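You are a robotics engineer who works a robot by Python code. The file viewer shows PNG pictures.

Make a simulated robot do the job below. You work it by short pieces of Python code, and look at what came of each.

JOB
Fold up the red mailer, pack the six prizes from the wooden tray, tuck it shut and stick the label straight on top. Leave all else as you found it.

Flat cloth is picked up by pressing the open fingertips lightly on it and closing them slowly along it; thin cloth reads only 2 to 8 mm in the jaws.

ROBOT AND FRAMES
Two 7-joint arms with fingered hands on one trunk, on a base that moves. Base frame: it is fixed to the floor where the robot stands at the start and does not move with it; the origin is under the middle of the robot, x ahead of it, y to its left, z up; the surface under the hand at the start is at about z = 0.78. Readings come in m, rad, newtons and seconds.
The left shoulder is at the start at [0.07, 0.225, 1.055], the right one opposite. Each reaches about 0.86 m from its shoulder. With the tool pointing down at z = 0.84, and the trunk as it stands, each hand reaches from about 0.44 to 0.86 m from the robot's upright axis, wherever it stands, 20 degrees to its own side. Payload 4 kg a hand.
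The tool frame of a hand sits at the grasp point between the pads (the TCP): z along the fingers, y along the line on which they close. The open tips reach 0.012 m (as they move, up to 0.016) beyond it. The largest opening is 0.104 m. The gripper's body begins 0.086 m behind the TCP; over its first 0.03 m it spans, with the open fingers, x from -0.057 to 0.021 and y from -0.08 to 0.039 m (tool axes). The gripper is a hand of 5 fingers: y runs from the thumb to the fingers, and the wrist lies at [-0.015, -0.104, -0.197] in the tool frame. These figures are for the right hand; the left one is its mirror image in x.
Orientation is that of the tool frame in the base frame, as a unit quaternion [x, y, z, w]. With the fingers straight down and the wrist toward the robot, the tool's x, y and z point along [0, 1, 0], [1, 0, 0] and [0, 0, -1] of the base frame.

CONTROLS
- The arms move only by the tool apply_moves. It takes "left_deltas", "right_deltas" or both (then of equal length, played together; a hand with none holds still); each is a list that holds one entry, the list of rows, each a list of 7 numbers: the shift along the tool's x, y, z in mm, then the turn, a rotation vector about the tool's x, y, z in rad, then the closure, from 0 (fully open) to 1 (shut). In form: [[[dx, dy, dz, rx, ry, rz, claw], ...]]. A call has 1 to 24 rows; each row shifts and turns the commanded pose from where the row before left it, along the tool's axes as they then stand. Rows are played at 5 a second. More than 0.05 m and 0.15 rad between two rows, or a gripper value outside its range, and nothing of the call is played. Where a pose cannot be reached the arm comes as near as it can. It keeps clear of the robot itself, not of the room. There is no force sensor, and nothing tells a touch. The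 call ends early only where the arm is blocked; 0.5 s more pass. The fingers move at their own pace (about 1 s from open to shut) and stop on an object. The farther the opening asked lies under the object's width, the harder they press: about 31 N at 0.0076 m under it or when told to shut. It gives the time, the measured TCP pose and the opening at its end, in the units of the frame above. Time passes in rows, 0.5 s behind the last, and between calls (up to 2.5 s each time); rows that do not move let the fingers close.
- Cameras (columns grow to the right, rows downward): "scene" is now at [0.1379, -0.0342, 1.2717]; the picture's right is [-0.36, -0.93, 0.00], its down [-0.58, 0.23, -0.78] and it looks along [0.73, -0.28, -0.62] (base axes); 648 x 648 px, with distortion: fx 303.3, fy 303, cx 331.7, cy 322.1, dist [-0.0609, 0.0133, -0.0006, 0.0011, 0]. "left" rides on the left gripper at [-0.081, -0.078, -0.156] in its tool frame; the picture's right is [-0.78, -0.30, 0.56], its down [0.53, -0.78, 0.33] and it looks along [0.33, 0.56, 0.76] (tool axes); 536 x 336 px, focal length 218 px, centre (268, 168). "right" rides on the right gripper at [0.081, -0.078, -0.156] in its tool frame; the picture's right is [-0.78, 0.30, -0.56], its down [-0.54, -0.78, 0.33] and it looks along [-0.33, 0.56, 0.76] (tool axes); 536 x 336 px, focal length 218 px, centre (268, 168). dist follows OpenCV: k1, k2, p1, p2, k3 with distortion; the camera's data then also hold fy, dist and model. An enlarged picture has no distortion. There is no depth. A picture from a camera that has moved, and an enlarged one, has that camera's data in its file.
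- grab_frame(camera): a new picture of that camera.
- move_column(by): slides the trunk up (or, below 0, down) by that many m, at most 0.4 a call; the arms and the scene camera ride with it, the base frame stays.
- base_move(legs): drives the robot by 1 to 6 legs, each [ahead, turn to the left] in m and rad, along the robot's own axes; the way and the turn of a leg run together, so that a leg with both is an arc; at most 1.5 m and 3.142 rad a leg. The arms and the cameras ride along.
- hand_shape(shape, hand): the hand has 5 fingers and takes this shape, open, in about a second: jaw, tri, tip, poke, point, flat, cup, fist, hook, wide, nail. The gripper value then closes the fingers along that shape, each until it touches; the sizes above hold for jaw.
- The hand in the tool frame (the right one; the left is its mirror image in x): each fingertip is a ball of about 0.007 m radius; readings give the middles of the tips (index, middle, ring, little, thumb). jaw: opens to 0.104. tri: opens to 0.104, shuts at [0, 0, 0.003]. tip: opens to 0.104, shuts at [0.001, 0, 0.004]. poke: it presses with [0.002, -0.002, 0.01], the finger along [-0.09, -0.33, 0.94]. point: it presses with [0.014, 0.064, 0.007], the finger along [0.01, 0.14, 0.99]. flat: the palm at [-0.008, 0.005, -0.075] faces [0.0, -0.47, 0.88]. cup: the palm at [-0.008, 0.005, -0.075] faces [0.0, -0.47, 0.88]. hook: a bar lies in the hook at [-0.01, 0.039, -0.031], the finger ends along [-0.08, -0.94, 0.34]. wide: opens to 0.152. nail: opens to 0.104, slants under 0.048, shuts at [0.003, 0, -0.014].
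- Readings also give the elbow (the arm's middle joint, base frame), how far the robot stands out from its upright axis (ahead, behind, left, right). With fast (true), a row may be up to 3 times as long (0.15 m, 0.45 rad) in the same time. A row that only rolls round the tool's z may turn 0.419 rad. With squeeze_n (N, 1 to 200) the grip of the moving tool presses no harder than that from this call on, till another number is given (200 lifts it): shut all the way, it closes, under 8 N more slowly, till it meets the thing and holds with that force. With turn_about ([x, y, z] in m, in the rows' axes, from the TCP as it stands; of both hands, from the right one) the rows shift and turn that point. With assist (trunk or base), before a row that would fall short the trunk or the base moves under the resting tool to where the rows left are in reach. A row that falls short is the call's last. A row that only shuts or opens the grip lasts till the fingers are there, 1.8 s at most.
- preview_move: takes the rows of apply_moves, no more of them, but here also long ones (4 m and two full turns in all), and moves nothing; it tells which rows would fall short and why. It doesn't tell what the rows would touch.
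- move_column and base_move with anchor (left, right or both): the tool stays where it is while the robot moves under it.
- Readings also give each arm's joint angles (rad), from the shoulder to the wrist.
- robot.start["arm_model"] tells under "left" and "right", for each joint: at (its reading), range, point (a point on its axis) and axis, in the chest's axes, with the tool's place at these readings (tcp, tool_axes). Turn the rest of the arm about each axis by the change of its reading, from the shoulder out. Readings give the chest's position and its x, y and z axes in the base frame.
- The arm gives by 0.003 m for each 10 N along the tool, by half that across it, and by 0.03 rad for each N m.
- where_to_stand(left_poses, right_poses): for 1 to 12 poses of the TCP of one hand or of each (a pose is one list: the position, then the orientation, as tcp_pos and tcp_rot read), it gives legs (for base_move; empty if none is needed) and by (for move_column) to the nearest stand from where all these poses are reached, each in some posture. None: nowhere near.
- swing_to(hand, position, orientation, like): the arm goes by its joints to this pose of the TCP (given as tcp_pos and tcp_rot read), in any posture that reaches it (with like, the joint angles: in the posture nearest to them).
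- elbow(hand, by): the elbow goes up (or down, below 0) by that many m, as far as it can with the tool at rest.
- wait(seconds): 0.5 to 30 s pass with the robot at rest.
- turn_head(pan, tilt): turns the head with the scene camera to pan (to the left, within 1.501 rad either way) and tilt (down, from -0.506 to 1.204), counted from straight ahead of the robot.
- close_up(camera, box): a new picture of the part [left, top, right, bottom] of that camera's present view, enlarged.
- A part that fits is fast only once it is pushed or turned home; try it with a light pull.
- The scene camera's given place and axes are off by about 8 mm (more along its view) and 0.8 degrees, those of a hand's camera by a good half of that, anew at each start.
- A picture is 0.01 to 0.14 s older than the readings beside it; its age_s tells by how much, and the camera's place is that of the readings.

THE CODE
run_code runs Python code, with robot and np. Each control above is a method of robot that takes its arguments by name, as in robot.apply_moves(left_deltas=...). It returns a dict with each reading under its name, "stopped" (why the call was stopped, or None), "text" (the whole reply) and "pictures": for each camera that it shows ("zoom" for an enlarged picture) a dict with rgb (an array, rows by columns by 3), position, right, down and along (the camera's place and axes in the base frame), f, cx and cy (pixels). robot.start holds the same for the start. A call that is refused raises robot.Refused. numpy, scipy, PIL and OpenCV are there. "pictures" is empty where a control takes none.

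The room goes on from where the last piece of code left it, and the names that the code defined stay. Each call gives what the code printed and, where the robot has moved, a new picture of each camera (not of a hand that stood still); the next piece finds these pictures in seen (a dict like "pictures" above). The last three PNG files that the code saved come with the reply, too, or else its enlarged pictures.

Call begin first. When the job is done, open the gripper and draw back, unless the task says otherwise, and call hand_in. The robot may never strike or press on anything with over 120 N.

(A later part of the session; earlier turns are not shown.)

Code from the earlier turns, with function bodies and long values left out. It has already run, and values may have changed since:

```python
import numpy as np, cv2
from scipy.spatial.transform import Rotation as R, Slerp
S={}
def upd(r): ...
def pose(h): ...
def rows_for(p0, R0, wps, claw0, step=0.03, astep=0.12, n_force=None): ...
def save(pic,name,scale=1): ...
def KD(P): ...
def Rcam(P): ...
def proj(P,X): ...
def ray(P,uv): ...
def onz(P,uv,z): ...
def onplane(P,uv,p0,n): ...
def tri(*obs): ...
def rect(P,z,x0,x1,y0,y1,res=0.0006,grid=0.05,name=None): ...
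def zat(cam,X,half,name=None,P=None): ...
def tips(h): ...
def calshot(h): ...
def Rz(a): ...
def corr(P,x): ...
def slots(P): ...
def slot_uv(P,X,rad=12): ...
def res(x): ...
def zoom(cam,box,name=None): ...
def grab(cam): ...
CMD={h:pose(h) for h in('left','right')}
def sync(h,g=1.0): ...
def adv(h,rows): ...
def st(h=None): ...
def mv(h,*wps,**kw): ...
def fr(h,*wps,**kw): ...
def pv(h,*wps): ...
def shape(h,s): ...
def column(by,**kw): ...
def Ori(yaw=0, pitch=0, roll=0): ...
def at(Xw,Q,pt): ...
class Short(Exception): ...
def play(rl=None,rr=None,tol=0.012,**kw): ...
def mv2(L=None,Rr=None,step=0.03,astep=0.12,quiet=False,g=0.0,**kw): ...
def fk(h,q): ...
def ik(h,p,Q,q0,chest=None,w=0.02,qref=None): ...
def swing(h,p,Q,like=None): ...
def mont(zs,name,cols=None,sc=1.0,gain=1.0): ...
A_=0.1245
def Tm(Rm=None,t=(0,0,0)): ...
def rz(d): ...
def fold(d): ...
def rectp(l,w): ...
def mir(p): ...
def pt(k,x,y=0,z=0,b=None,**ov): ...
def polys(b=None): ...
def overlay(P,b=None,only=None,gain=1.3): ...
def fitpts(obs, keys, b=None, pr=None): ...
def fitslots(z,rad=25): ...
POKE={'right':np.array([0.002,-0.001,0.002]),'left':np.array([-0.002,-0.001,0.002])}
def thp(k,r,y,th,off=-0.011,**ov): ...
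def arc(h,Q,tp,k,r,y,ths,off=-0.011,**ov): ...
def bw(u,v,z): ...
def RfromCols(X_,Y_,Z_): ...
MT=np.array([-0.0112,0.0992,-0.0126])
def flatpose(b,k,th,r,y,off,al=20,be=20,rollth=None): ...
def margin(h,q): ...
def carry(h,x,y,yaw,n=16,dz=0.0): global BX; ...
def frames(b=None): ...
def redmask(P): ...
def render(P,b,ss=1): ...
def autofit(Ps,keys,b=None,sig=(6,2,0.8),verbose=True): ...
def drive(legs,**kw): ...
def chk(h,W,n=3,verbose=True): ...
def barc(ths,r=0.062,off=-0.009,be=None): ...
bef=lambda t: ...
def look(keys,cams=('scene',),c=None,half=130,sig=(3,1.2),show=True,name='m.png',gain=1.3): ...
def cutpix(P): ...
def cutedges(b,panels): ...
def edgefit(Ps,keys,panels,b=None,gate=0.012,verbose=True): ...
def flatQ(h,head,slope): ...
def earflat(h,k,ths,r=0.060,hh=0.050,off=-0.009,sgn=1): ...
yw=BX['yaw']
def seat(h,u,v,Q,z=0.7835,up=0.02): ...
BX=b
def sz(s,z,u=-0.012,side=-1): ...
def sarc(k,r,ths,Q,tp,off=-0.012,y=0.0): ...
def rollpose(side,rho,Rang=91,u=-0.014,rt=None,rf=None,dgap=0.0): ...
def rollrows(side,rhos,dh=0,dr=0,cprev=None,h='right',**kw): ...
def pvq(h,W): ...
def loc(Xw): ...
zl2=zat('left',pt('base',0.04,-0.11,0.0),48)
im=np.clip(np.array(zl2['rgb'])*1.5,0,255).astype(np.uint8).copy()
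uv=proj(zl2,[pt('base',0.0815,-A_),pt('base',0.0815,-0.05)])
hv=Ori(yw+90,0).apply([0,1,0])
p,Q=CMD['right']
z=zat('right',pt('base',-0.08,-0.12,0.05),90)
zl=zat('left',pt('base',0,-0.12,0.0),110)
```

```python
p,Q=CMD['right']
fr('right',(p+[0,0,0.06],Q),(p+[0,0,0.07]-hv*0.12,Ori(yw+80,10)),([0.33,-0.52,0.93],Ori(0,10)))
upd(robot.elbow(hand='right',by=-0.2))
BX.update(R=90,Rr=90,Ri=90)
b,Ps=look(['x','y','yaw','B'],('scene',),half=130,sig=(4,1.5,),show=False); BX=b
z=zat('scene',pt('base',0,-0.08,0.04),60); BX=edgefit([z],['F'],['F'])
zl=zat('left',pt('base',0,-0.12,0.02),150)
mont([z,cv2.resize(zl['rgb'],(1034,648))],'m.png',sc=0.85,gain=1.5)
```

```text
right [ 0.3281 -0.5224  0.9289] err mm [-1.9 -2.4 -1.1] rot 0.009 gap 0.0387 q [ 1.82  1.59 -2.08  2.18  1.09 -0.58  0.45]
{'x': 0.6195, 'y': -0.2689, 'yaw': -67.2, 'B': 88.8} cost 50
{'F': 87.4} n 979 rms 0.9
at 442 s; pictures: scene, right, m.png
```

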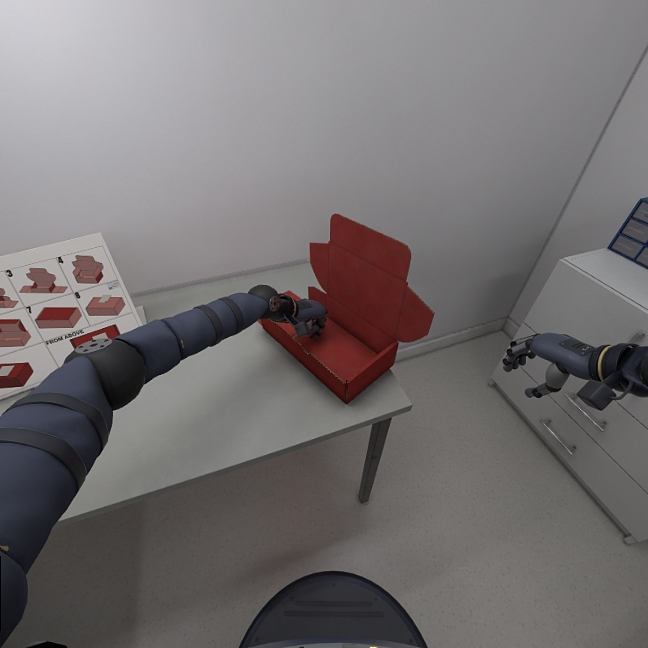

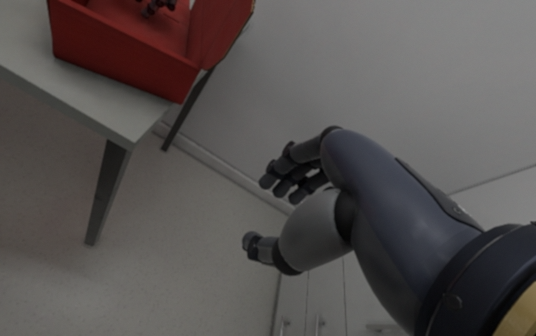

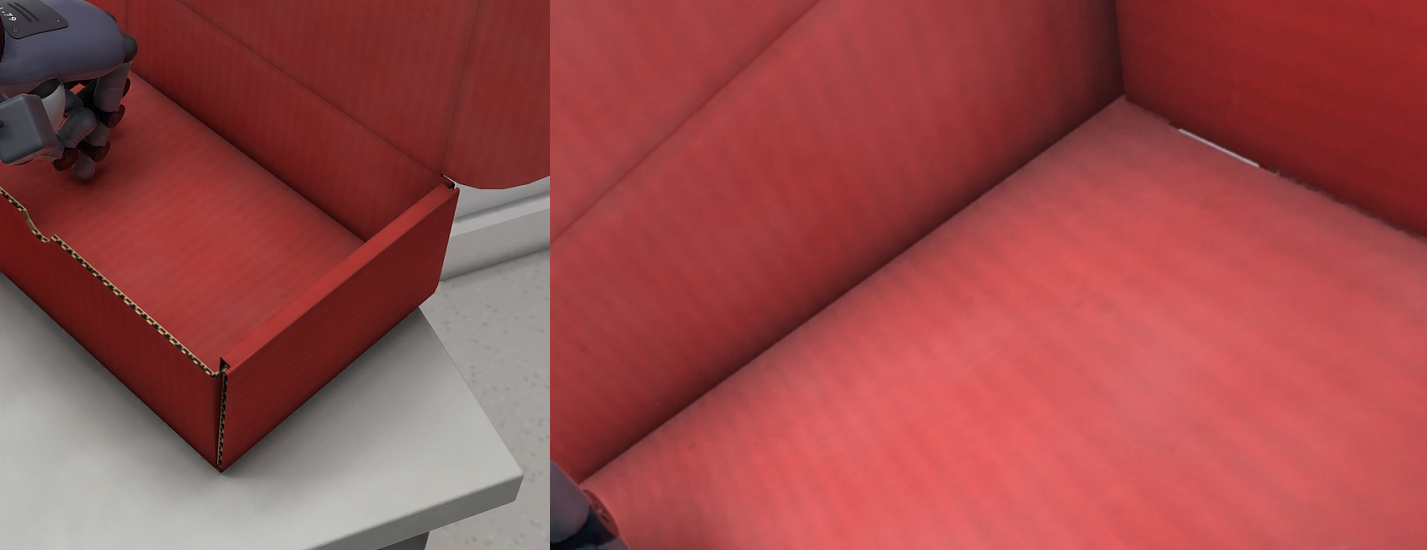

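```python
fr('left',(CMD['left'][0]+[0,0,0.13],None),([0.55,0.0,1.0],Ori(-50,5)),([0.42,0.20,1.02],Ori(-30,5)),quiet=True)
yw=BX['yaw']; Qg=Ori(yw+90,0); g=sz(0.003,0.055,u=-0.02)
q,e,a,pts=ik('right',g+[0,0,0.08]-hv*0.08,Qg,[0.5,0.6,-0.6,2.0,0.6,-1.4,0.4]); print(np.round(q,2),e)
swing('right',[0.34,-0.50,0.95],Ori(0,5),ik('right',[0.34,-0.50,0.95],Ori(0,5),[0.4,0.9,-0.4,2.2,0.7,-1.4,0.4])[0])
fr('right',(g+[0,0,0.07]-hv*0.10,Qg,0.55),(g+[0,0,0.06],Qg))
mv('right',(g,Qg),step=0.015)
mv('right',(None,None,1.0,1),(None,None,None,3),squeeze_n=30)
carry('right',0.60,-0.20,-35,10)
b,Ps=look(['x','y','yaw'],('scene',),c=pt('base',0,0,0.08),half=150,sig=(10,4,1.5))
```

```text
MSG ['left hand out of reach, approached as far as the arm can: row 21 (row 21: joint 4 at its end (1 is at the shoulder); short by 0.016 m and 0.017 rad)']
left [0.4638 0.1354 1.0131] err mm [ 43.8 -64.6  -6.9] rot 0.115 gap 0.0 q [ 1.71  1.86 -1.53  2.51  1.4  -1.03  0.44]
right [ 0.3287 -0.5207  0.928 ] err mm [-0.7  0.  -1.7] rot 0.003 gap 0.0387 q [ 1.83  1.6  -2.05  2.19  1.12 -0.61  0.43]
Traceback (most recent call last):
  File "code14", line 35, in fr
    def fr(h,*wps,**kw): return mv(h,*wps,g=0.3,**kw)
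                                ~~^^^^^^^^^^^^^^^^^^^
  File "code14", line 34, in mv
    return mv2(**{'L' if h=='left' else 'Rr':list(wps)},**kw)
  File "code17", line 31, in mv2
    r=play(rl,rr,**kw)
  File "code17", line 26, in play
    raise Short()
Short
at 447 s; pictures: scene, left
```

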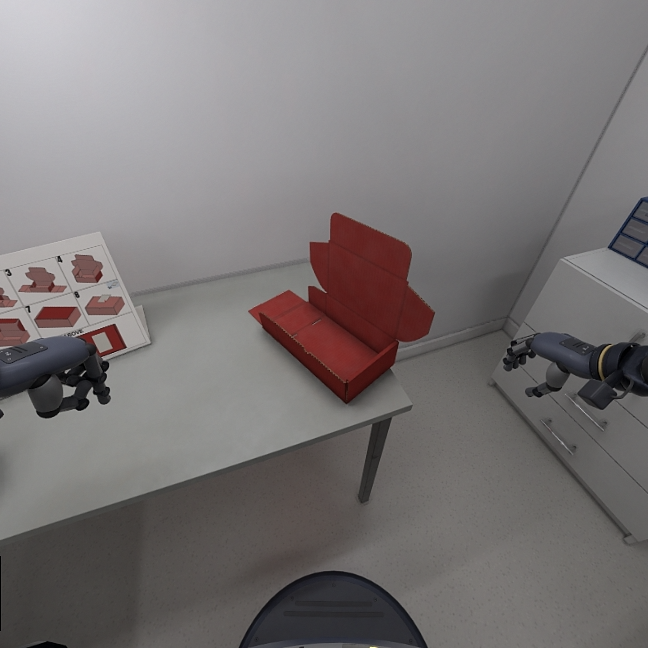

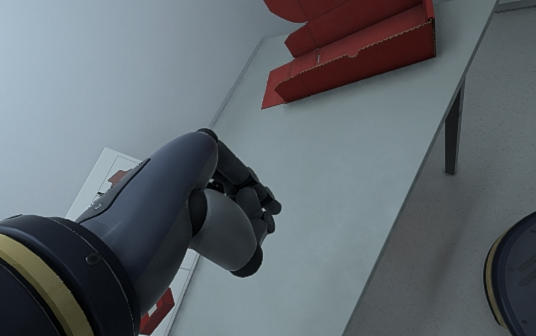

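```python
fr('left',([0.50,0.25,1.03],Ori(-20,0)),quiet=True)
yw=BX['yaw']; Qg=Ori(yw+90,0); g=sz(0.003,0.055,u=-0.02)
swing('right',[0.34,-0.50,0.95],Ori(0,5),ik('right',[0.34,-0.50,0.95],Ori(0,5),[0.4,0.9,-0.4,2.2,0.7,-1.4,0.4])[0])
fr('right',(g+[0,0,0.07]-hv*0.10,Qg,0.55),(g+[0,0,0.06],Qg))
mv('right',(g,Qg),step=0.015)
mv('right',(None,None,1.0,1),(None,None,None,3),squeeze_n=30)
carry('right',0.60,-0.20,-35,10)
b,Ps=look(['x','y','yaw'],('scene',),c=pt('base',0,0,0.08),half=150,sig=(10,4,1.5))
```

```text
right [ 0.3401 -0.5001  0.9507] err mm [ 0.1 -0.1  0.7] rot 0.006 gap 0.0387 q [ 0.15  1.05  0.01  2.2   1.07 -1.28  0.22]
right [ 0.5002 -0.2977  0.8986] err mm [ 0.5 -0.1  0.6] rot 0.003 gap 0.0453 q [ 0.74  0.42 -0.69  1.81  0.8  -1.43  0.08]
right [ 0.5004 -0.2978  0.8381] err mm [ 0.7 -0.2  0.1] rot 0.003 gap 0.0453 q [ 0.65  0.43 -0.72  1.74  0.74 -1.29  0.03]
right [ 0.5005 -0.2975  0.8386] err mm [0.8 0.1 0.6] rot 0.008 gap 0.0001 q [ 0.65  0.43 -0.72  1.74  0.75 -1.29  0.03]
right [ 0.5143 -0.2885  0.84  ] err mm [ 0.4 -0.4  2. ] rot 0.007 gap 0.0001 q [ 0.8   0.38 -0.76  1.47  1.17 -1.31 -0.63]
{'x': 0.62, 'y': -0.2295, 'yaw': -51.6} cost 250
at 462 s; pictures: scene, right, left, m.png
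```

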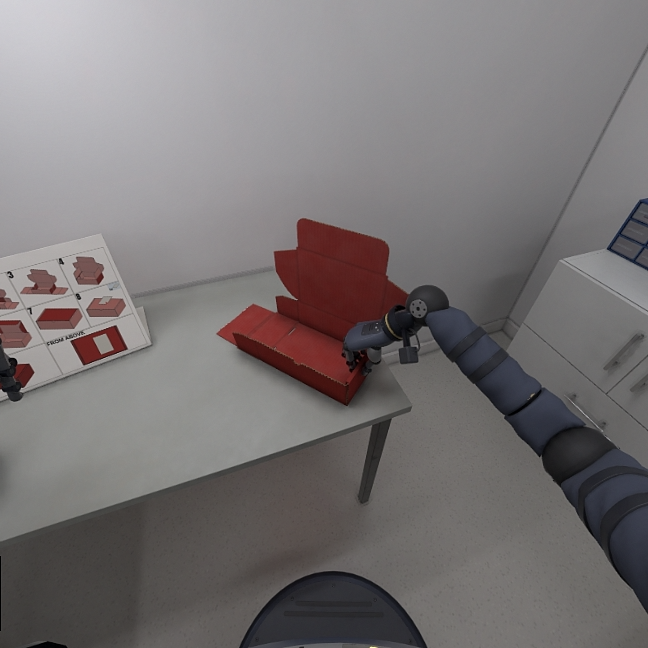

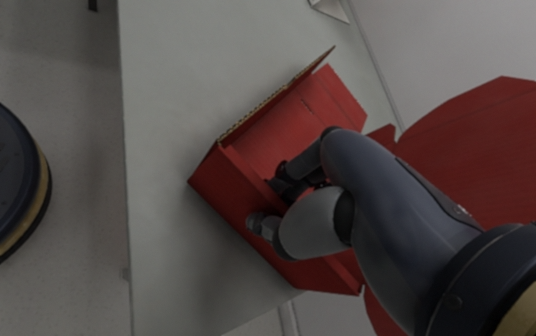

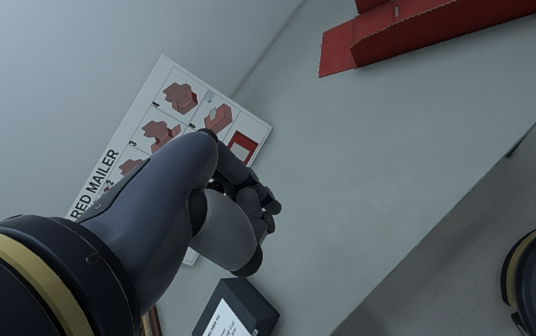

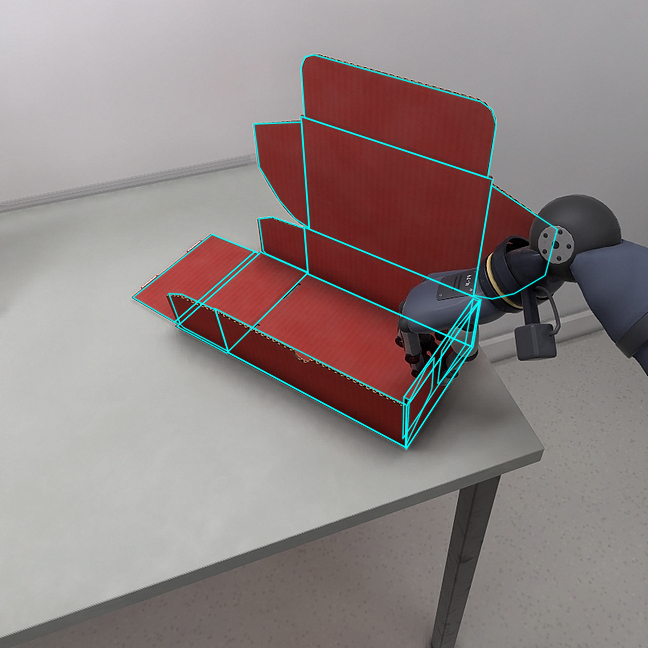

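```python
BX=b; yw=BX['yaw']
shape('left','jaw')
gl=pt('F',0.055,-0.085,-0.0015); Ql=Ori(yw+5,0)
fr('left',([0.55,0.05,1.0],Ql,0.55),(gl+[0,0,0.07],Ql))
mv('left',(gl,Ql),step=0.015)
mv('left',(None,None,1.0,1),(None,None,None,3),squeeze_n=12)
def carry2(x,y,yaw,dl,dr,n=20):
    c0=np.array([BX['x'],BX['y'],0]); Wl=[];Wr=[]
    for s in np.linspace(0,1,n+1)[1:]:
        Rr_=R.from_euler('z',s*(yaw-BX['yaw']),degrees=True); c=c0+s*(np.array([x,y,0])-c0)
        Wl.append((c+Rr_.apply(CMD['left'][0]-c0),R.from_euler('z',s*dl,degrees=True)*CMD['left'][1],None,1))
        Wr.append((c+Rr_.apply(CMD['right'][0]-c0),R.from_euler('z',s*dr,degrees=True)*CMD['right'][1],None,1))
    a,b_=pvq('left',Wl),pvq('right',Wr); print(a,'|',b_)
    if 'every' in a and 'every' in b_:
        mv2(Wl,Wr); BX.update(x=x,y=y,yaw=yaw)
carry2(0.60,-0.14,5,46,35)
b,Ps=look(['x','y','yaw'],('scene',),c=pt('base',0,0,0.08),half=160,sig=(8,4,1.5))
```

```text
left [ 0.6332 -0.1083  0.9091] err mm [-0.3  1.4  1.2] rot 0.006 gap 0.0465 q [ 1.44  0.79 -1.61  1.68  1.12 -0.88  0.59]
left [ 0.6336 -0.1095  0.8362] err mm [ 0.1  0.2 -1.7] rot 0.008 gap 0.0466 q [ 1.31  0.75 -1.63  1.61  0.99 -0.77  0.62]
left [ 0.6338 -0.1087  0.8375] err mm [ 0.3  1.  -0.4] rot 0.006 gap 0.0001 q [ 1.3   0.75 -1.63  1.61  1.   -0.77  0.61]
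every row is in reach | every row is in reach
left [ 0.5072 -0.0617  0.8388] err mm [-0.2  1.1  0.9] rot 0.012 gap 0.0001 q [ 1.13  0.75 -1.58  2.13  0.49 -1.61  1.77]
right [ 0.5902 -0.2588  0.8386] err mm [-0.3  2.   0.6] rot 0.024 gap 0.0001 q [ 1.18 -0.05 -0.83  0.46  1.38 -1.52 -1.6 ]
{'x': 0.598, 'y': -0.1425, 'yaw': 5.9} cost 888
at 475 s; pictures: scene, right, left, m.png
```

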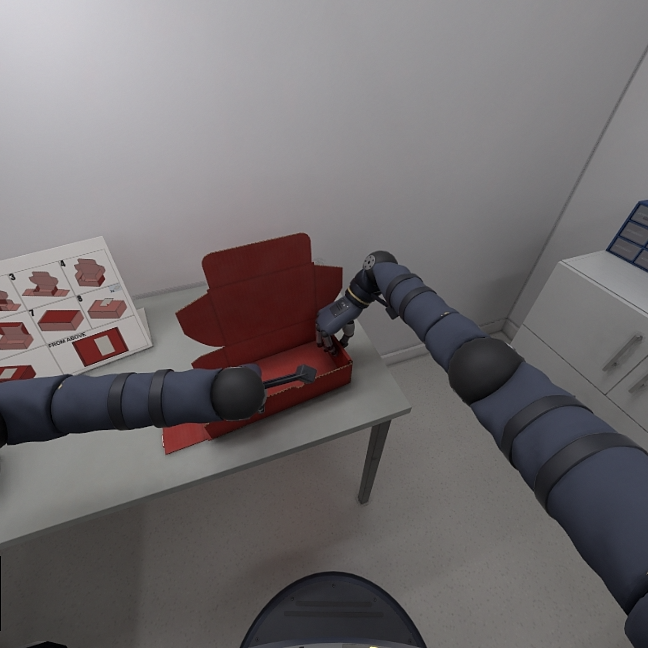

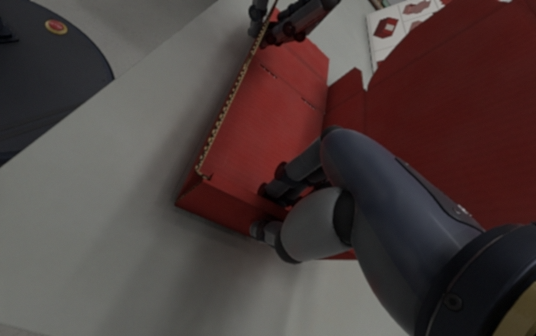

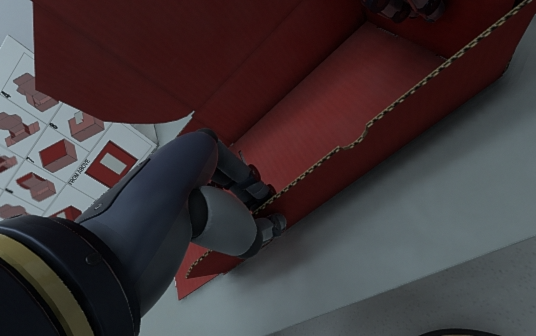

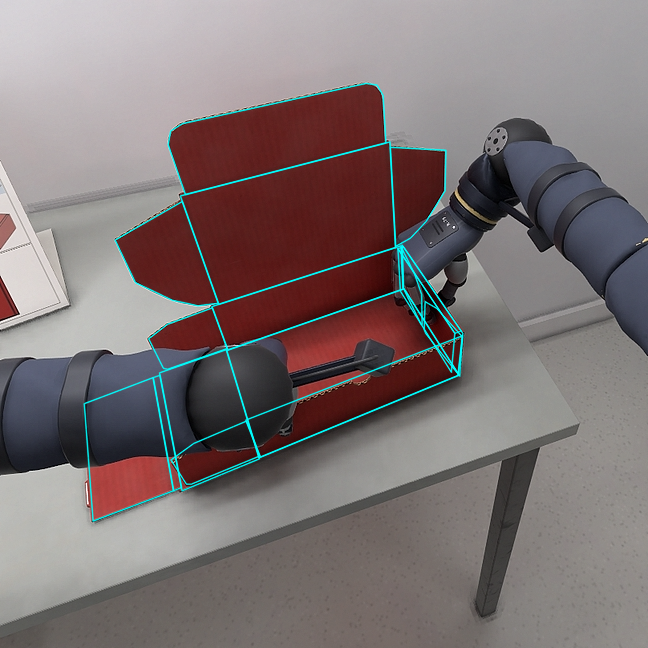

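```python
BX=b
mv2([(None,None,0.55,2),(CMD['left'][0]+[0,0,0.09],None)],[(None,None,0.55,2),(CMD['right'][0]+[0,0,0.09],None)],quiet=True)
def rob():
    c=np.array(S['chest position']); return c[0],c[1],np.arctan2(S['chest axes'][0][1],S['chest axes'][0][0])
def parkpose(h,z=None):
    x,y,a=rob(); sg=1 if h=='left' else -1; z=z or S['chest position'][2]-0.19
    return np.array([x,y,z])+Rz(a).apply([0.30,0.42*sg,0]),Ori(np.degrees(a)+15*sg,5)
QP=[0.2,1.1,-0.1,2.2,1.0,-1.3,0.3]
def park(h):
    p,Q=parkpose(h); swing(h,p,Q,ik(h,p,Q,QP)[0])
fr('right',([0.50,-0.38,0.96],Ori(40,0)),quiet=True); fr('left',([0.50,0.10,0.96],Ori(-10,0)),quiet=True)
park('right'); park('left')
def goto(x,y,hd,back=False):
    x0,y0,a0=rob(); d=np.hypot(x-x0,y-y0); a=np.arctan2(y-y0,x-x0)+(np.pi if back else 0)
    wrap=lambda t:(t+np.pi)%(2*np.pi)-np.pi
    legs=[[0,wrap(a-a0)],[-d if back else d,0],[0,wrap(np.radians(hd)-a)]] if d>0.012 else [[0,wrap(np.radians(hd)-a0)]]
    print(np.round(legs,2)); return drive(legs)
goto(-0.03,-0.25,12,back=True)
upd(robot.turn_head(pan=0.0,tilt=0.75))
b,Ps=look(['x','y','yaw','B'],('scene',),c=pt('base',0,0,0.08),half=140,sig=(4,1.5)); BX=b; BX=edgefit(Ps,['F'],['F','FL'])
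```

```text
Traceback (most recent call last):
  File "code87", line 13, in <module>
    park('right'); park('left')
    ~~~~^^^^^^^^^
  File "code87", line 11, in park
    p,Q=parkpose(h); swing(h,p,Q,ik(h,p,Q,QP)[0])
                     ~~~~~^^^^^^^^^^^^^^^^^^^^^^^
  File "code18", line 16, in swing
    r=upd(robot.swing_to(**a)); CMD[h]=(np.array(p,float),Q); st(h)
          ~~~~~~~~~~~~~~^^^^^
Refused: it found no way there; nothing moved
at 482 s; pictures: scene, right, left
```

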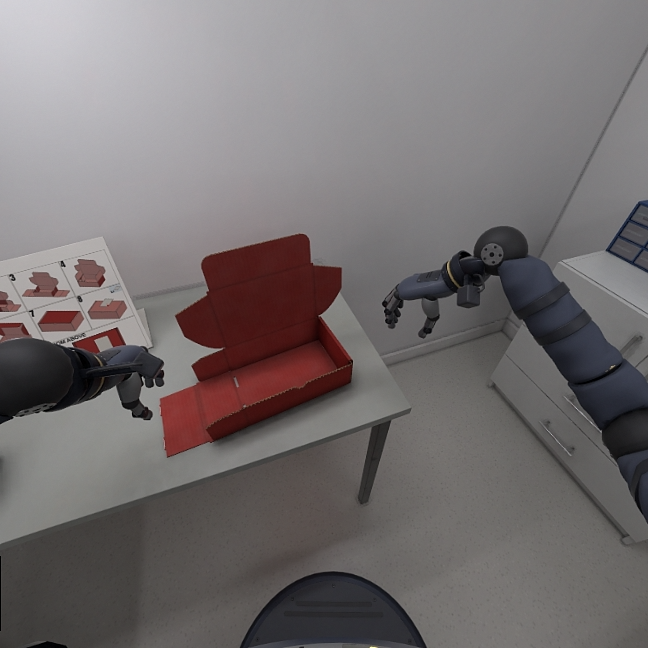

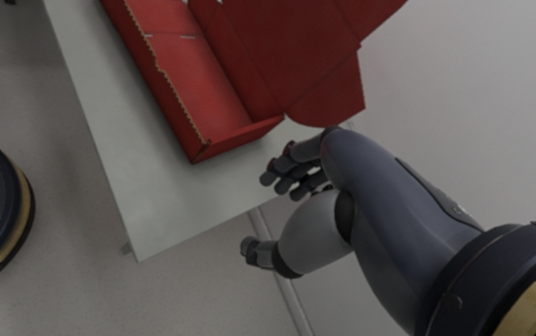

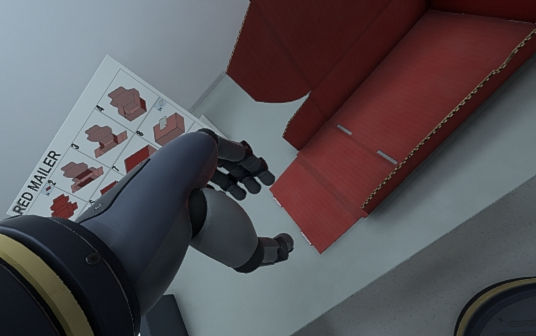

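```python
def parkpose(h,z=None):
    x,y,a=rob(); sg=1 if h=='left' else -1; z=z or S['chest position'][2]-0.21
    return np.array([x,y,z])+Rz(a).apply([0.36,0.36*sg,0]),Ori(np.degrees(a)-25*sg,0)
def park(*hs):
    W={h:[parkpose(h)] for h in hs}
    for h in hs:
        t=pvq(h,W[h])
        if 'every' not in t: print(h,t); raise Short()
    mv2(W.get('left'),W.get('right'),g=0.3,quiet=True)
def goto(x,y,hd,back=False):
    x0,y0,a0=rob(); d=np.hypot(x-x0,y-y0); a=np.arctan2(y-y0,x-x0)+(np.pi if back else 0)
    wrap=lambda t:(t+np.pi)%(2*np.pi)-np.pi
    legs=[[0,wrap(a-a0)],[-d if back else d,0],[0,wrap(np.radians(hd)-a)]] if d>0.012 else [[0,wrap(np.radians(hd)-a0)]]
    print(np.round(legs,2).tolist()); return drive(legs)
park('left','right')
goto(-0.03,-0.25,12,back=True)
upd(robot.turn_head(pan=0.0,tilt=0.75))
b,Ps=look(['x','y','yaw','B'],('scene',),c=pt('base',0,0,0.08),half=140,sig=(4,1.5)); BX=b; BX=edgefit(Ps,['F'],['F','FL']); st()
```

```text
[[0.0, 1.74], [-0.21, 0.0], [0.0, -1.18]]
base [-0.0313, -0.2454, 0.204] chest [-0.0307, -0.2467, 1.1749]
{'x': 0.5962, 'y': -0.1438, 'yaw': 7.2, 'B': 88.8} cost 5458
{'F': 86.0} n 175 rms 0.65
left [0.2488 0.18   0.9696] err mm [-0.5  0.5  0. ] rot 0.003 gap 0.0467 q [ 1.23  1.89 -1.34  2.37  1.54 -0.79  0.08]
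right [ 0.396  -0.5258  0.9712] err mm [0.3 0.4 0.1] rot 0.002 gap 0.0448 q [-0.43  1.01  0.73  2.37  1.36 -1.44 -0.01]
at 494 s; pictures: scene, right, left, m.png
```

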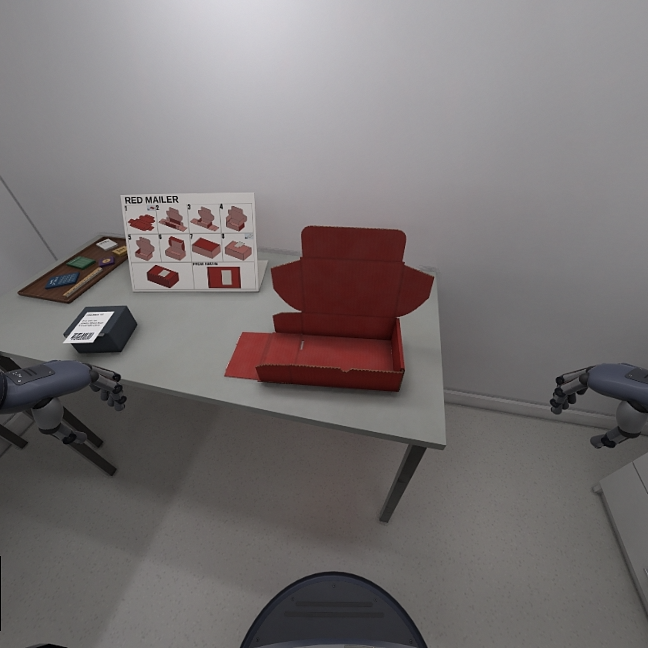

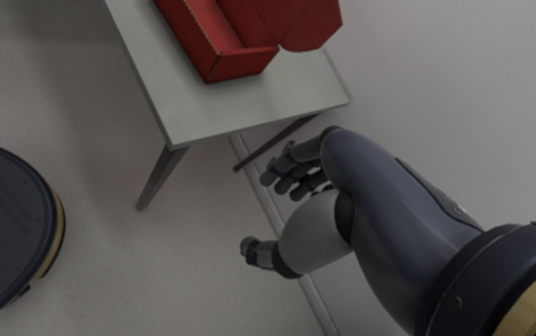

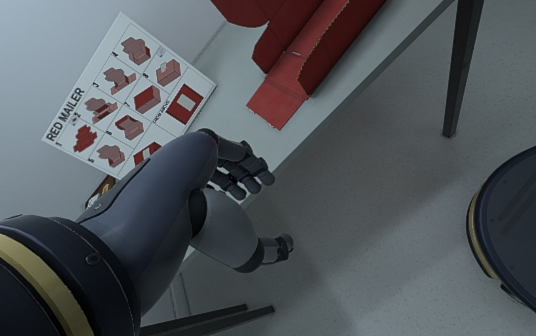

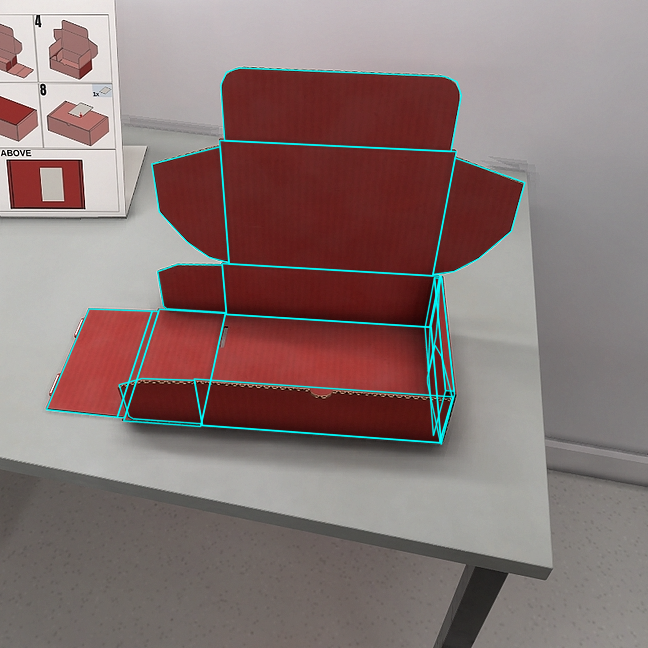

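```python
yw=BX['yaw']; shape('left','poke')
gr=pt('F',0.055,0.06,-0.0015); Qr=Ori(yw,0); Ql=Ori(-25,0)
fl=pt('FL',0.035,0.058,0.012)
mv2([(at(fl+[-0.05,0.03,0.10],Ql,POKE['left']),Ql),(at(fl+[0.004,0,0.05],Ql,POKE['left']),Ql)],[(gr+[0,-0.05,0.11],Qr,0.55),(gr+[0,0,0.06],Qr)],g=0.3)
mv2([(at(fl,Ql,POKE['left']),Ql)],[(gr,Qr)],step=0.015,quiet=True)
mv('right',(None,None,1.0,1),(None,None,None,3),squeeze_n=15)
carry2(0.585,-0.12,61,10,52)
b,Ps=look(['x','y','yaw'],('scene',),c=pt('base',0,0,0.08),half=140,sig=(8,4,1.5))
```

```text
left [0.5072 0.0047 0.893 ] err mm [-1.9 -0.4 -0.7] rot 0.004 gap 0.0 q [ 1.22  0.79 -1.35  1.75  1.12 -0.96  0.35]
right [ 0.5165 -0.2137  0.8978] err mm [-1.1  0.6  0. ] rot 0.006 gap 0.0448 q [ 0.8   0.39 -0.9   1.92  0.34 -1.74  1.02]
right [ 0.5155 -0.2131  0.8374] err mm [-2.1  1.2 -0.4] rot 0.004 gap 0.001 q [ 0.7   0.4  -0.95  1.86  0.25 -1.6   1.04]
every row is in reach | every row is in reach
left [ 0.4128 -0.1057  0.841 ] err mm [ 1.7 -0.2 -2.7] rot 0.005 gap 0.0 q [ 1.    0.66 -1.41  2.1   0.55 -1.24  1.  ]
right [ 0.5951 -0.2248  0.8351] err mm [-0.3  0.2 -2.7] rot 0.009 gap 0.0 q [ 0.9   0.53 -0.95  1.44  1.07 -1.06 -0.16]
{'x': 0.5863, 'y': -0.1202, 'yaw': 58.4} cost 6514
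at 508 s; pictures: scene, right, left, m.png
```

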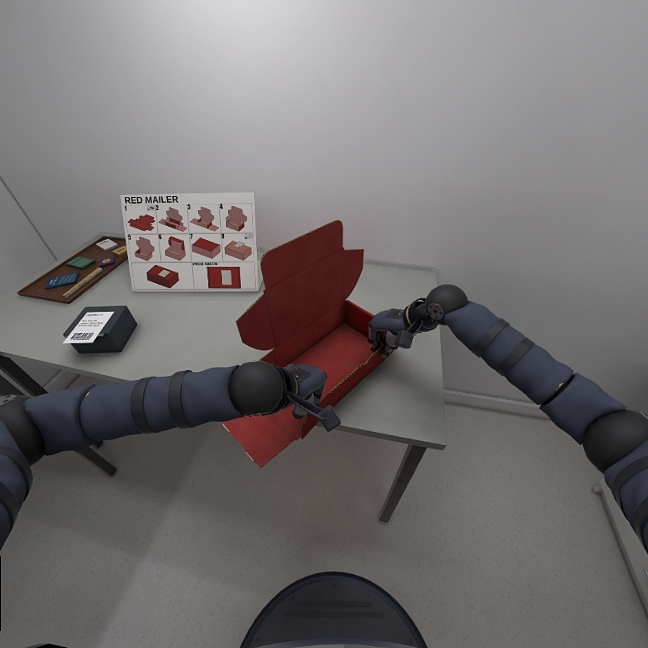

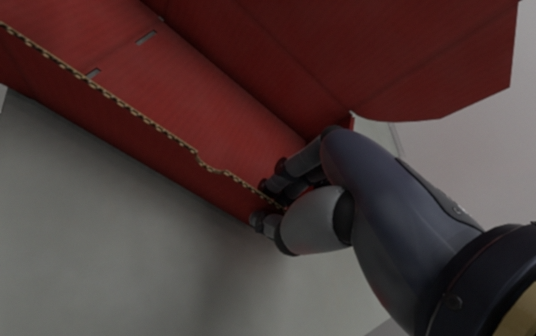

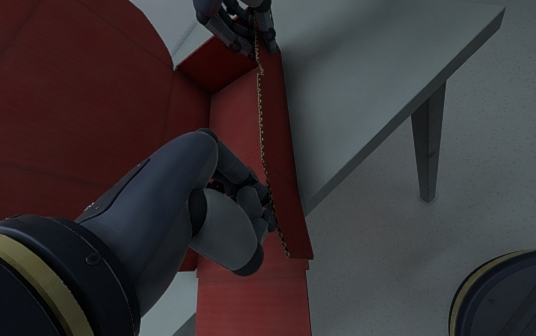

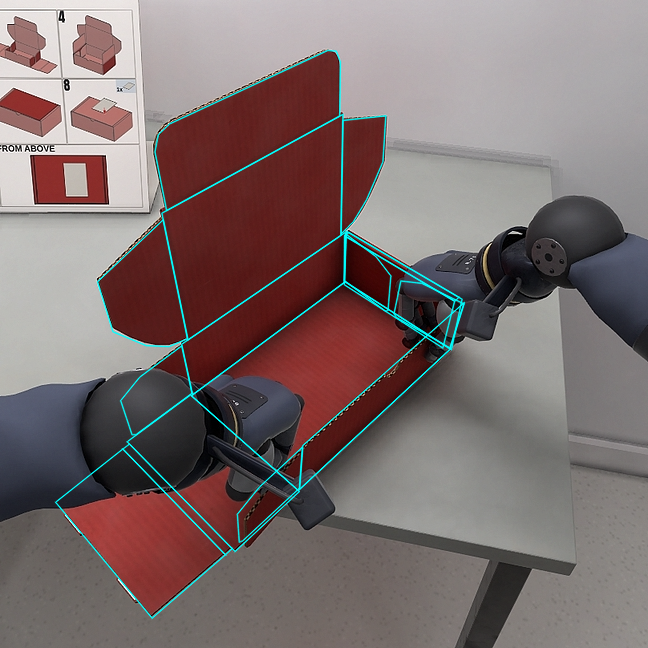

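```python
BX=b
mv2([(CMD['left'][0]+[-0.002,0.005,0],None),(CMD['left'][0]+[-0.002,0.005,0.06],None),(at(bw(0.04,0.28,0.90),Ql,POKE['left']),Ql)],[(None,None,0.55,2),(CMD['right'][0]+[0,0,0.10],None)],quiet=True)
shape('right','poke')
b,Ps=look(['x','y','yaw','B'],('scene',),c=pt('base',0,0.05,0.06),half=100,sig=(3,1.5),show=False); BX=b; BX=edgefit(Ps,['F','FL'],['F','FL'])
yw=BX['yaw']; QR=Ori(yw,0)
fr('right',(at(bw(-0.012,-0.02,0.93),QR,POKE['right']),QR),(at(bw(-0.014,-0.02,0.803),QR,POKE['right']),QR))
tipR=bw(-0.014,-0.02,0.7835)
mv('right',(at(tipR,QR,POKE['right']),QR),step=0.006)
mv('right',(at(tipR,Ori(yw,12),POKE['right']),Ori(yw,12)),astep=0.05)
z=zat('scene',pt('base',0,0.06,0.05),80); b=edgefit([z],['F','FL'],['F','FL']); save(overlay(z,b),'m.png')
```

```text
{'x': 0.5862, 'y': -0.1219, 'yaw': 57.9, 'B': 88.0} cost 4081
{'F': 86.4, 'FL': -2.1} n 519 rms 0.9
right [ 0.5986 -0.145   0.8054] err mm [ 0.7 -0.4  0.4] rot 0.006 gap 0.0 q [ 0.93  0.31 -1.01  1.24  0.95 -1.   -0.09]
right [ 0.5988 -0.1408  0.793 ] err mm [0.9 3.8 7.5] rot 0.012 gap 0.0 q [ 0.93  0.3  -1.04  1.21  0.96 -0.94 -0.1 ]
right [ 0.5981 -0.1426  0.7928] err mm [0.4 2.4 7.1] rot 0.011 gap 0.0 q [ 0.81  0.39 -0.99  1.32  0.95 -0.73 -0.13]
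{'F': 86.4, 'FL': -2.0} n 803 rms 0.75
at 516 s; pictures: scene, right, left, m.png
```

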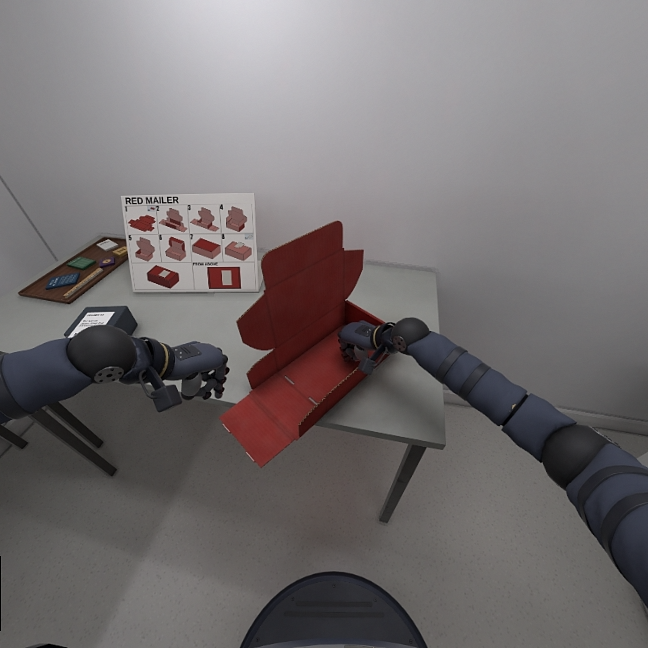

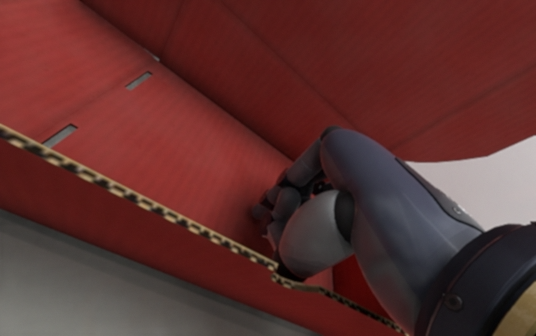

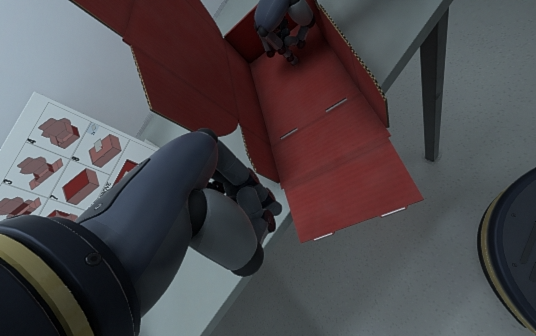

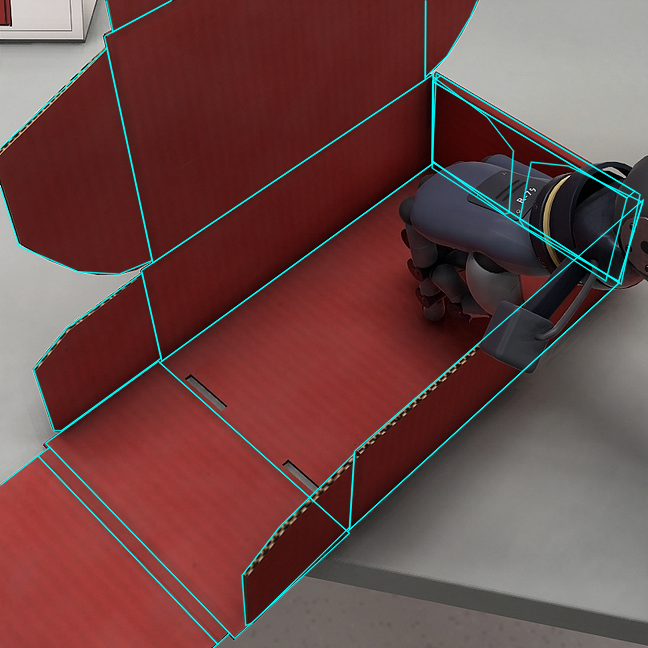

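```python
BX['F']=88.5; BX['FL']=0; QL=Ori(yw-85,0)
s0=thp('FL',0.060,0.058,-25,-0.010)
W=[(at(bw(0.0,0.26,0.885),QL,POKE['left']),QL),(at(bw(-0.12,0.22,0.885),QL,POKE['left']),QL),(at(s0+[0,0,0.03],QL,POKE['left']),QL)]
print(pvq('left',W))
fr('left',*W); fr('left',(at(s0,QL,POKE['left']),QL),step=0.015)
mv('left',*arc('left',QL,POKE['left'],'FL',0.060,0.058,np.arange(-10,36,5),off=-0.010))
BX['FL']=33
z=zat('scene',pt('base',0,0.06,0.05),80); b=edgefit([z,grab('left')],['F','FL'],['F','FL']); o1=overlay(z,b)
if b['FL']>22:
    mv('left',*arc('left',QL,POKE['left'],'FL',0.060,0.058,np.arange(40,132,7),off=-0.010))
    mv('left',*arc('left',QL,POKE['left'],'FL',0.062,0.058,np.arange(120,59,-15),off=-0.010))
    fr('left',(at(bw(-0.02,0.26,0.87),QL,POKE['left']),QL),(at(bw(0.10,0.30,0.87),QL,POKE['left']),QL),(at(bw(0.20,0.32,0.90),QL,POKE['left']),QL))
    BX['FL']=95
    z=zat('scene',pt('base',0,0.06,0.05),80); b=edgefit([z],['F','FL'],['F','FL'],gate=0.015)
mont([o1,overlay(z,b)],'m.png',sc=0.8)
```

```text
every row is in reach
left [ 0.3793 -0.1302  0.8707] err mm [ 0.4 -2.2 -1.4] rot 0.006 gap 0.0 q [ 1.03  0.67 -1.39  2.21  0.67 -1.24  0.85]
left [ 0.3789 -0.1269  0.8412] err mm [ 0.   1.1 -0.9] rot 0.006 gap 0.0 q [ 0.98  0.67 -1.41  2.16  0.6  -1.18  0.83]
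left [ 0.4072 -0.0732  0.8421] err mm [ 0.1  1.  -1.6] rot 0.006 gap 0.0 q [ 1.02  0.8  -1.4   2.09  0.74 -1.03  0.69]
{'F': 92.3, 'FL': 40.0} n 490 rms 0.83
left [ 0.4933 -0.0969  0.8416] err mm [-0.9  1.7 -2.7] rot 0.005 gap 0.0 q [ 1.11  0.59 -1.4   1.76  0.85 -0.99  0.57]
left [ 0.4309 -0.0623  0.8434] err mm [-1.   0.9 -0.9] rot 0.005 gap 0.0 q [ 1.04  0.78 -1.38  2.    0.8  -1.    0.61]
left [0.4229 0.2184 0.8995] err mm [-0.4 -0.5 -2.5] rot 0.005 gap 0.0 q [ 1.17  1.28 -1.31  1.67  1.69 -0.84 -0.41]
{'F': 91.0, 'FL': 101.8} n 640 rms 1.05
at 532 s; pictures: scene, left, m.png
```

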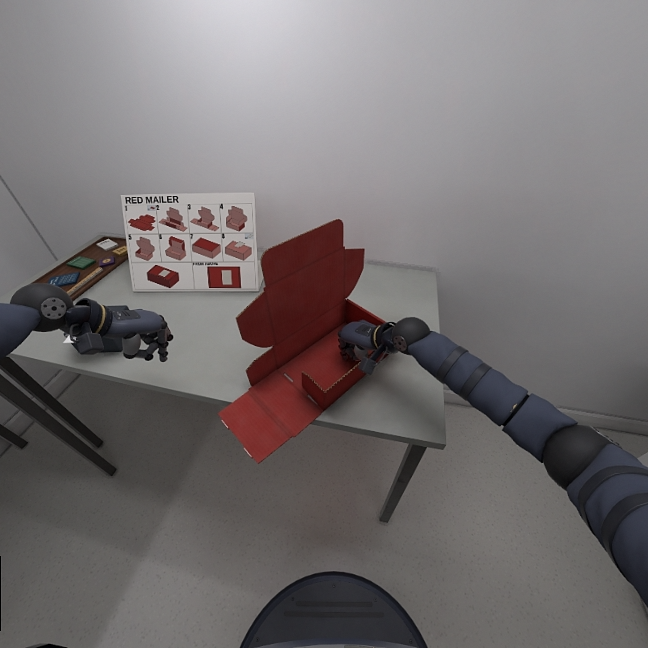

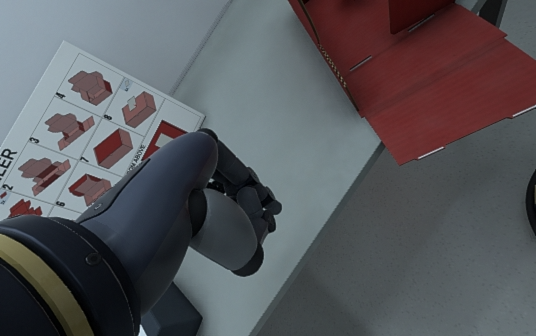

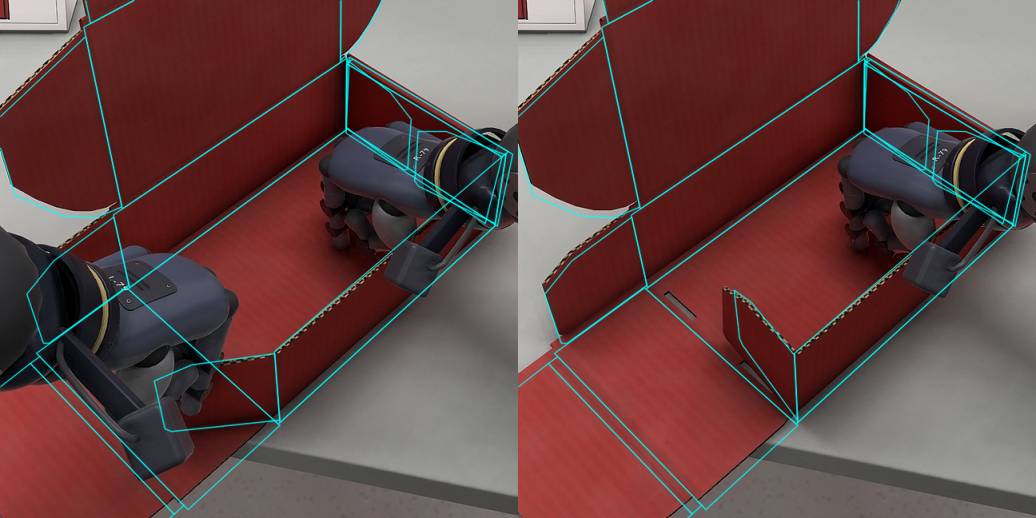

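```python
def redmask(P):
    im=cv2.GaussianBlur(np.asarray(P['rgb']).astype(np.float32),(0,0),0.7); s=im.sum(2)+1
    red=((im[...,0]-im[...,1])/s>0.12)
    dark=(~red)&(im.mean(2)<78); dark=cv2.dilate(dark.astype(np.uint8),np.ones((3,3)))>0
    w=(~dark|red).astype(np.float32)
    near=cv2.dilate((render(P,BX)>0.5).astype(np.uint8),np.ones((61,61)))>0
    return red.astype(np.float32),w*near
BX.update(F=88,FL=97)
b,Ps=look(['x','y','yaw','B'],('scene',),c=pt('base',0,0.05,0.06),half=110,sig=(3,1.5),show=False); BX=b; BX=edgefit([zat('scene',pt('base',0,0.06,0.05),70)],['F','FL'],['F','FL'])
yw=BX['yaw']; QR=Ori(yw,0)
mv('right',(at(tipR+[0,0,0.005],QR,POKE['right']),QR),quiet=True)
seat('right',0.032,-0.01,QR); tipR=bw(0.032,-0.01,0.7835)
mv('right',(at(tipR,Ori(yw,-3),POKE['right']),Ori(yw,-3)),astep=0.05,quiet=True)
b,Ps=look(['x','y','yaw','B'],('scene',),c=pt('base',0,0.05,0.06),half=110,sig=(1.5,),show=False); BX=b
shape('left','flat'); MTh={'right':MT,'left':MT*[-1,1,1]}
def earflat(h,k,ths,r=0.060,hh=0.050,off=-0.009):
    out=[]; sgn=1 if h=='right' else -1
    for t in ths:
        Qf=flatQ(h,BX['yaw']+sgn*(90+np.interp(t,[0,50,130],[20,5,-10])),15)
        out.append((at(thp(k,r,hh*(1 if k in('BR','FL') else -1),t,off),Qf,MTh[h]),Qf,None,1))
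    return out
Qf=flatQ('left',yw-110,15); s0=thp('BL',0.060,-0.052,-25,-0.010); Qf0=flatQ('left',yw-90,15)
W=[(at(bw(0.17,0.28,0.88),Qf0,MTh['left']),Qf0),(at(s0,Qf,MTh['left']),Qf)]
chk('left',W); print(pvq('left',W)); save(overlay(Ps[0]),'m.png')
```

```text
{'x': 0.5901, 'y': -0.1189, 'yaw': 56.8, 'B': 88.2} cost 108
{'F': 86.9, 'FL': 98.8} n 1122 rms 1.12
right [ 0.6196 -0.0951  0.7933] err mm [1.4 2.8 7.8] rot 0.014 gap 0.0 q [ 0.99  0.14 -1.03  0.97  0.94 -0.92 -0.14]
{'x': 0.5897, 'y': -0.1187, 'yaw': 56.8, 'B': 88.2} cost 209
[ 0.48  1.24 -0.87  1.33  2.83 -1.16 -0.23] 0.0 0.03 elb [-0.01  0.3   1.07] wr [0.27 0.37 0.95]
[ 0.83  0.78 -1.03  0.84  2.54 -1.51 -0.24] 0.0 0.32 elb [0.13 0.24 1.01] wr [0.41 0.32 0.9 ]
every row is in reach
at 538 s; pictures: scene, right, left, m.png
```

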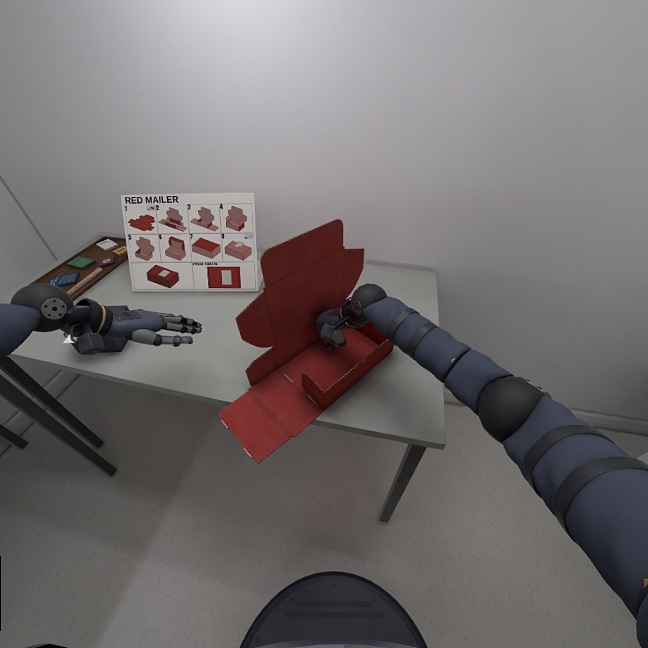

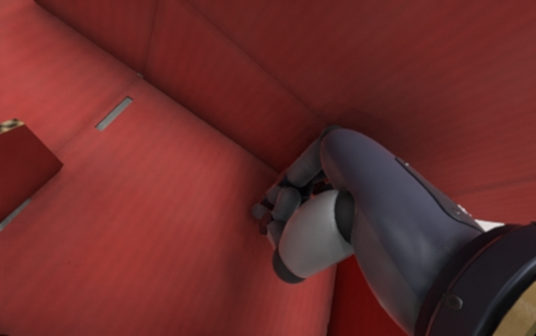

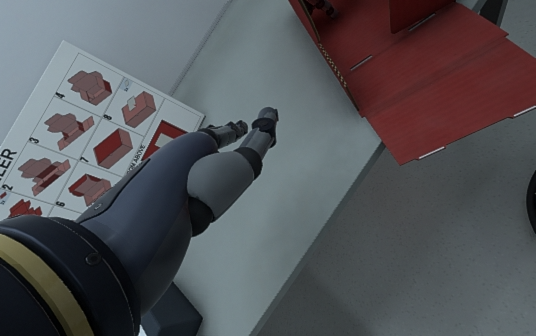

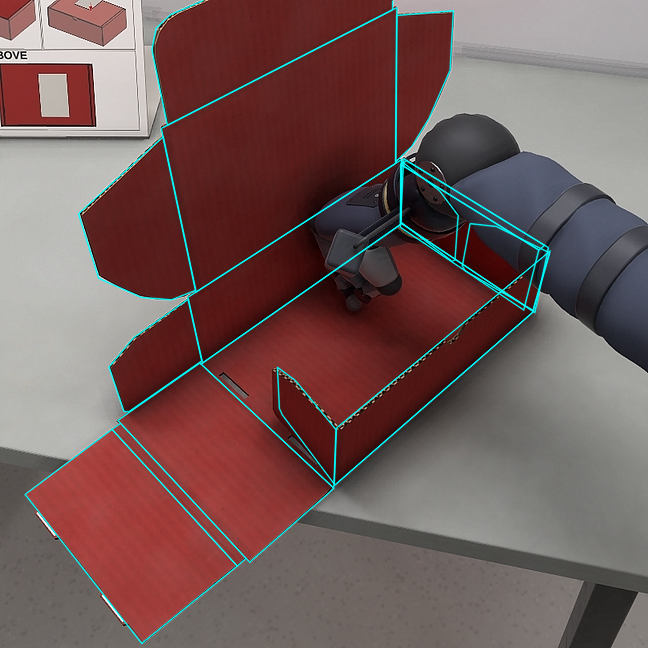

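```python
fr('left',*W,step=0.025)
mv('left',*earflat('left','BL',np.arange(-14,53,6),hh=0.052))
BX['BL']=48
z1=zat('scene',pt('base',0,0.08,0.04),80); b=edgefit([z1],['BL'],['BL','F','FL'],gate=0.015); o1=overlay(z1,b)
if b['BL']>35:
    mv('left',*earflat('left','BL',np.arange(58,137,6),hh=0.052))
    mv('left',*earflat('left','BL',np.arange(125,69,-14),hh=0.052))
    Qf=CMD['left'][1]
    fr('left',(at(bw(0.04,0.27,0.85),Qf,MTh['left']),Qf),(at(bw(0.12,0.33,0.88),Qf,MTh['left']),Qf))
    BX['BL']=95
    b,Ps=look(['x','y','yaw','B'],('scene',),c=pt('base',0,0.05,0.06),half=110,sig=(2,1.5,),show=False); BX=b
    z=zat('scene',pt('base',0,0.08,0.04),65); b=edgefit([z],['F','FL','BL'],['F','FL','BL'],gate=0.015)
mont([o1,overlay(z,b)],'m.png',sc=0.8)
```

```text
left [0.4157 0.1013 0.8658] err mm [-1.6  0.7  0. ] rot 0.002 gap 0.0 q [ 0.76  0.75 -0.88  0.84  2.43 -1.54 -0.2 ]
left [0.3791 0.0088 0.8676] err mm [ 2.   0.6 -0.6] rot 0.006 gap 0.0 q [ 0.37  0.98 -0.77  1.58  2.49 -0.86 -0.05]
{'BL': 47.7} n 628 rms 1.87
left [ 0.4457 -0.0651  0.8673] err mm [ 1.4  0.5 -1.1] rot 0.008 gap 0.0 q [ 0.46  0.86 -0.94  1.7   2.32 -0.36  0.18]
left [ 0.3934 -0.0301  0.8674] err mm [ 1.7  0.6 -1.4] rot 0.01 gap 0.0 q [ 0.34  0.95 -0.8   1.69  2.44 -0.63  0.01]
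left [0.2822 0.1533 0.9121] err mm [-1.9 -0.1  0.2] rot 0.001 gap 0.0 q [-0.3   1.08  0.08  1.58  2.49 -1.21 -0.04]
{'x': 0.5931, 'y': -0.1155, 'yaw': 55.5, 'B': 88.2} cost 114
{'F': 86.8, 'FL': 98.8, 'BL': 97.6} n 1863 rms 1.1
at 552 s; pictures: scene, left, m.png
```

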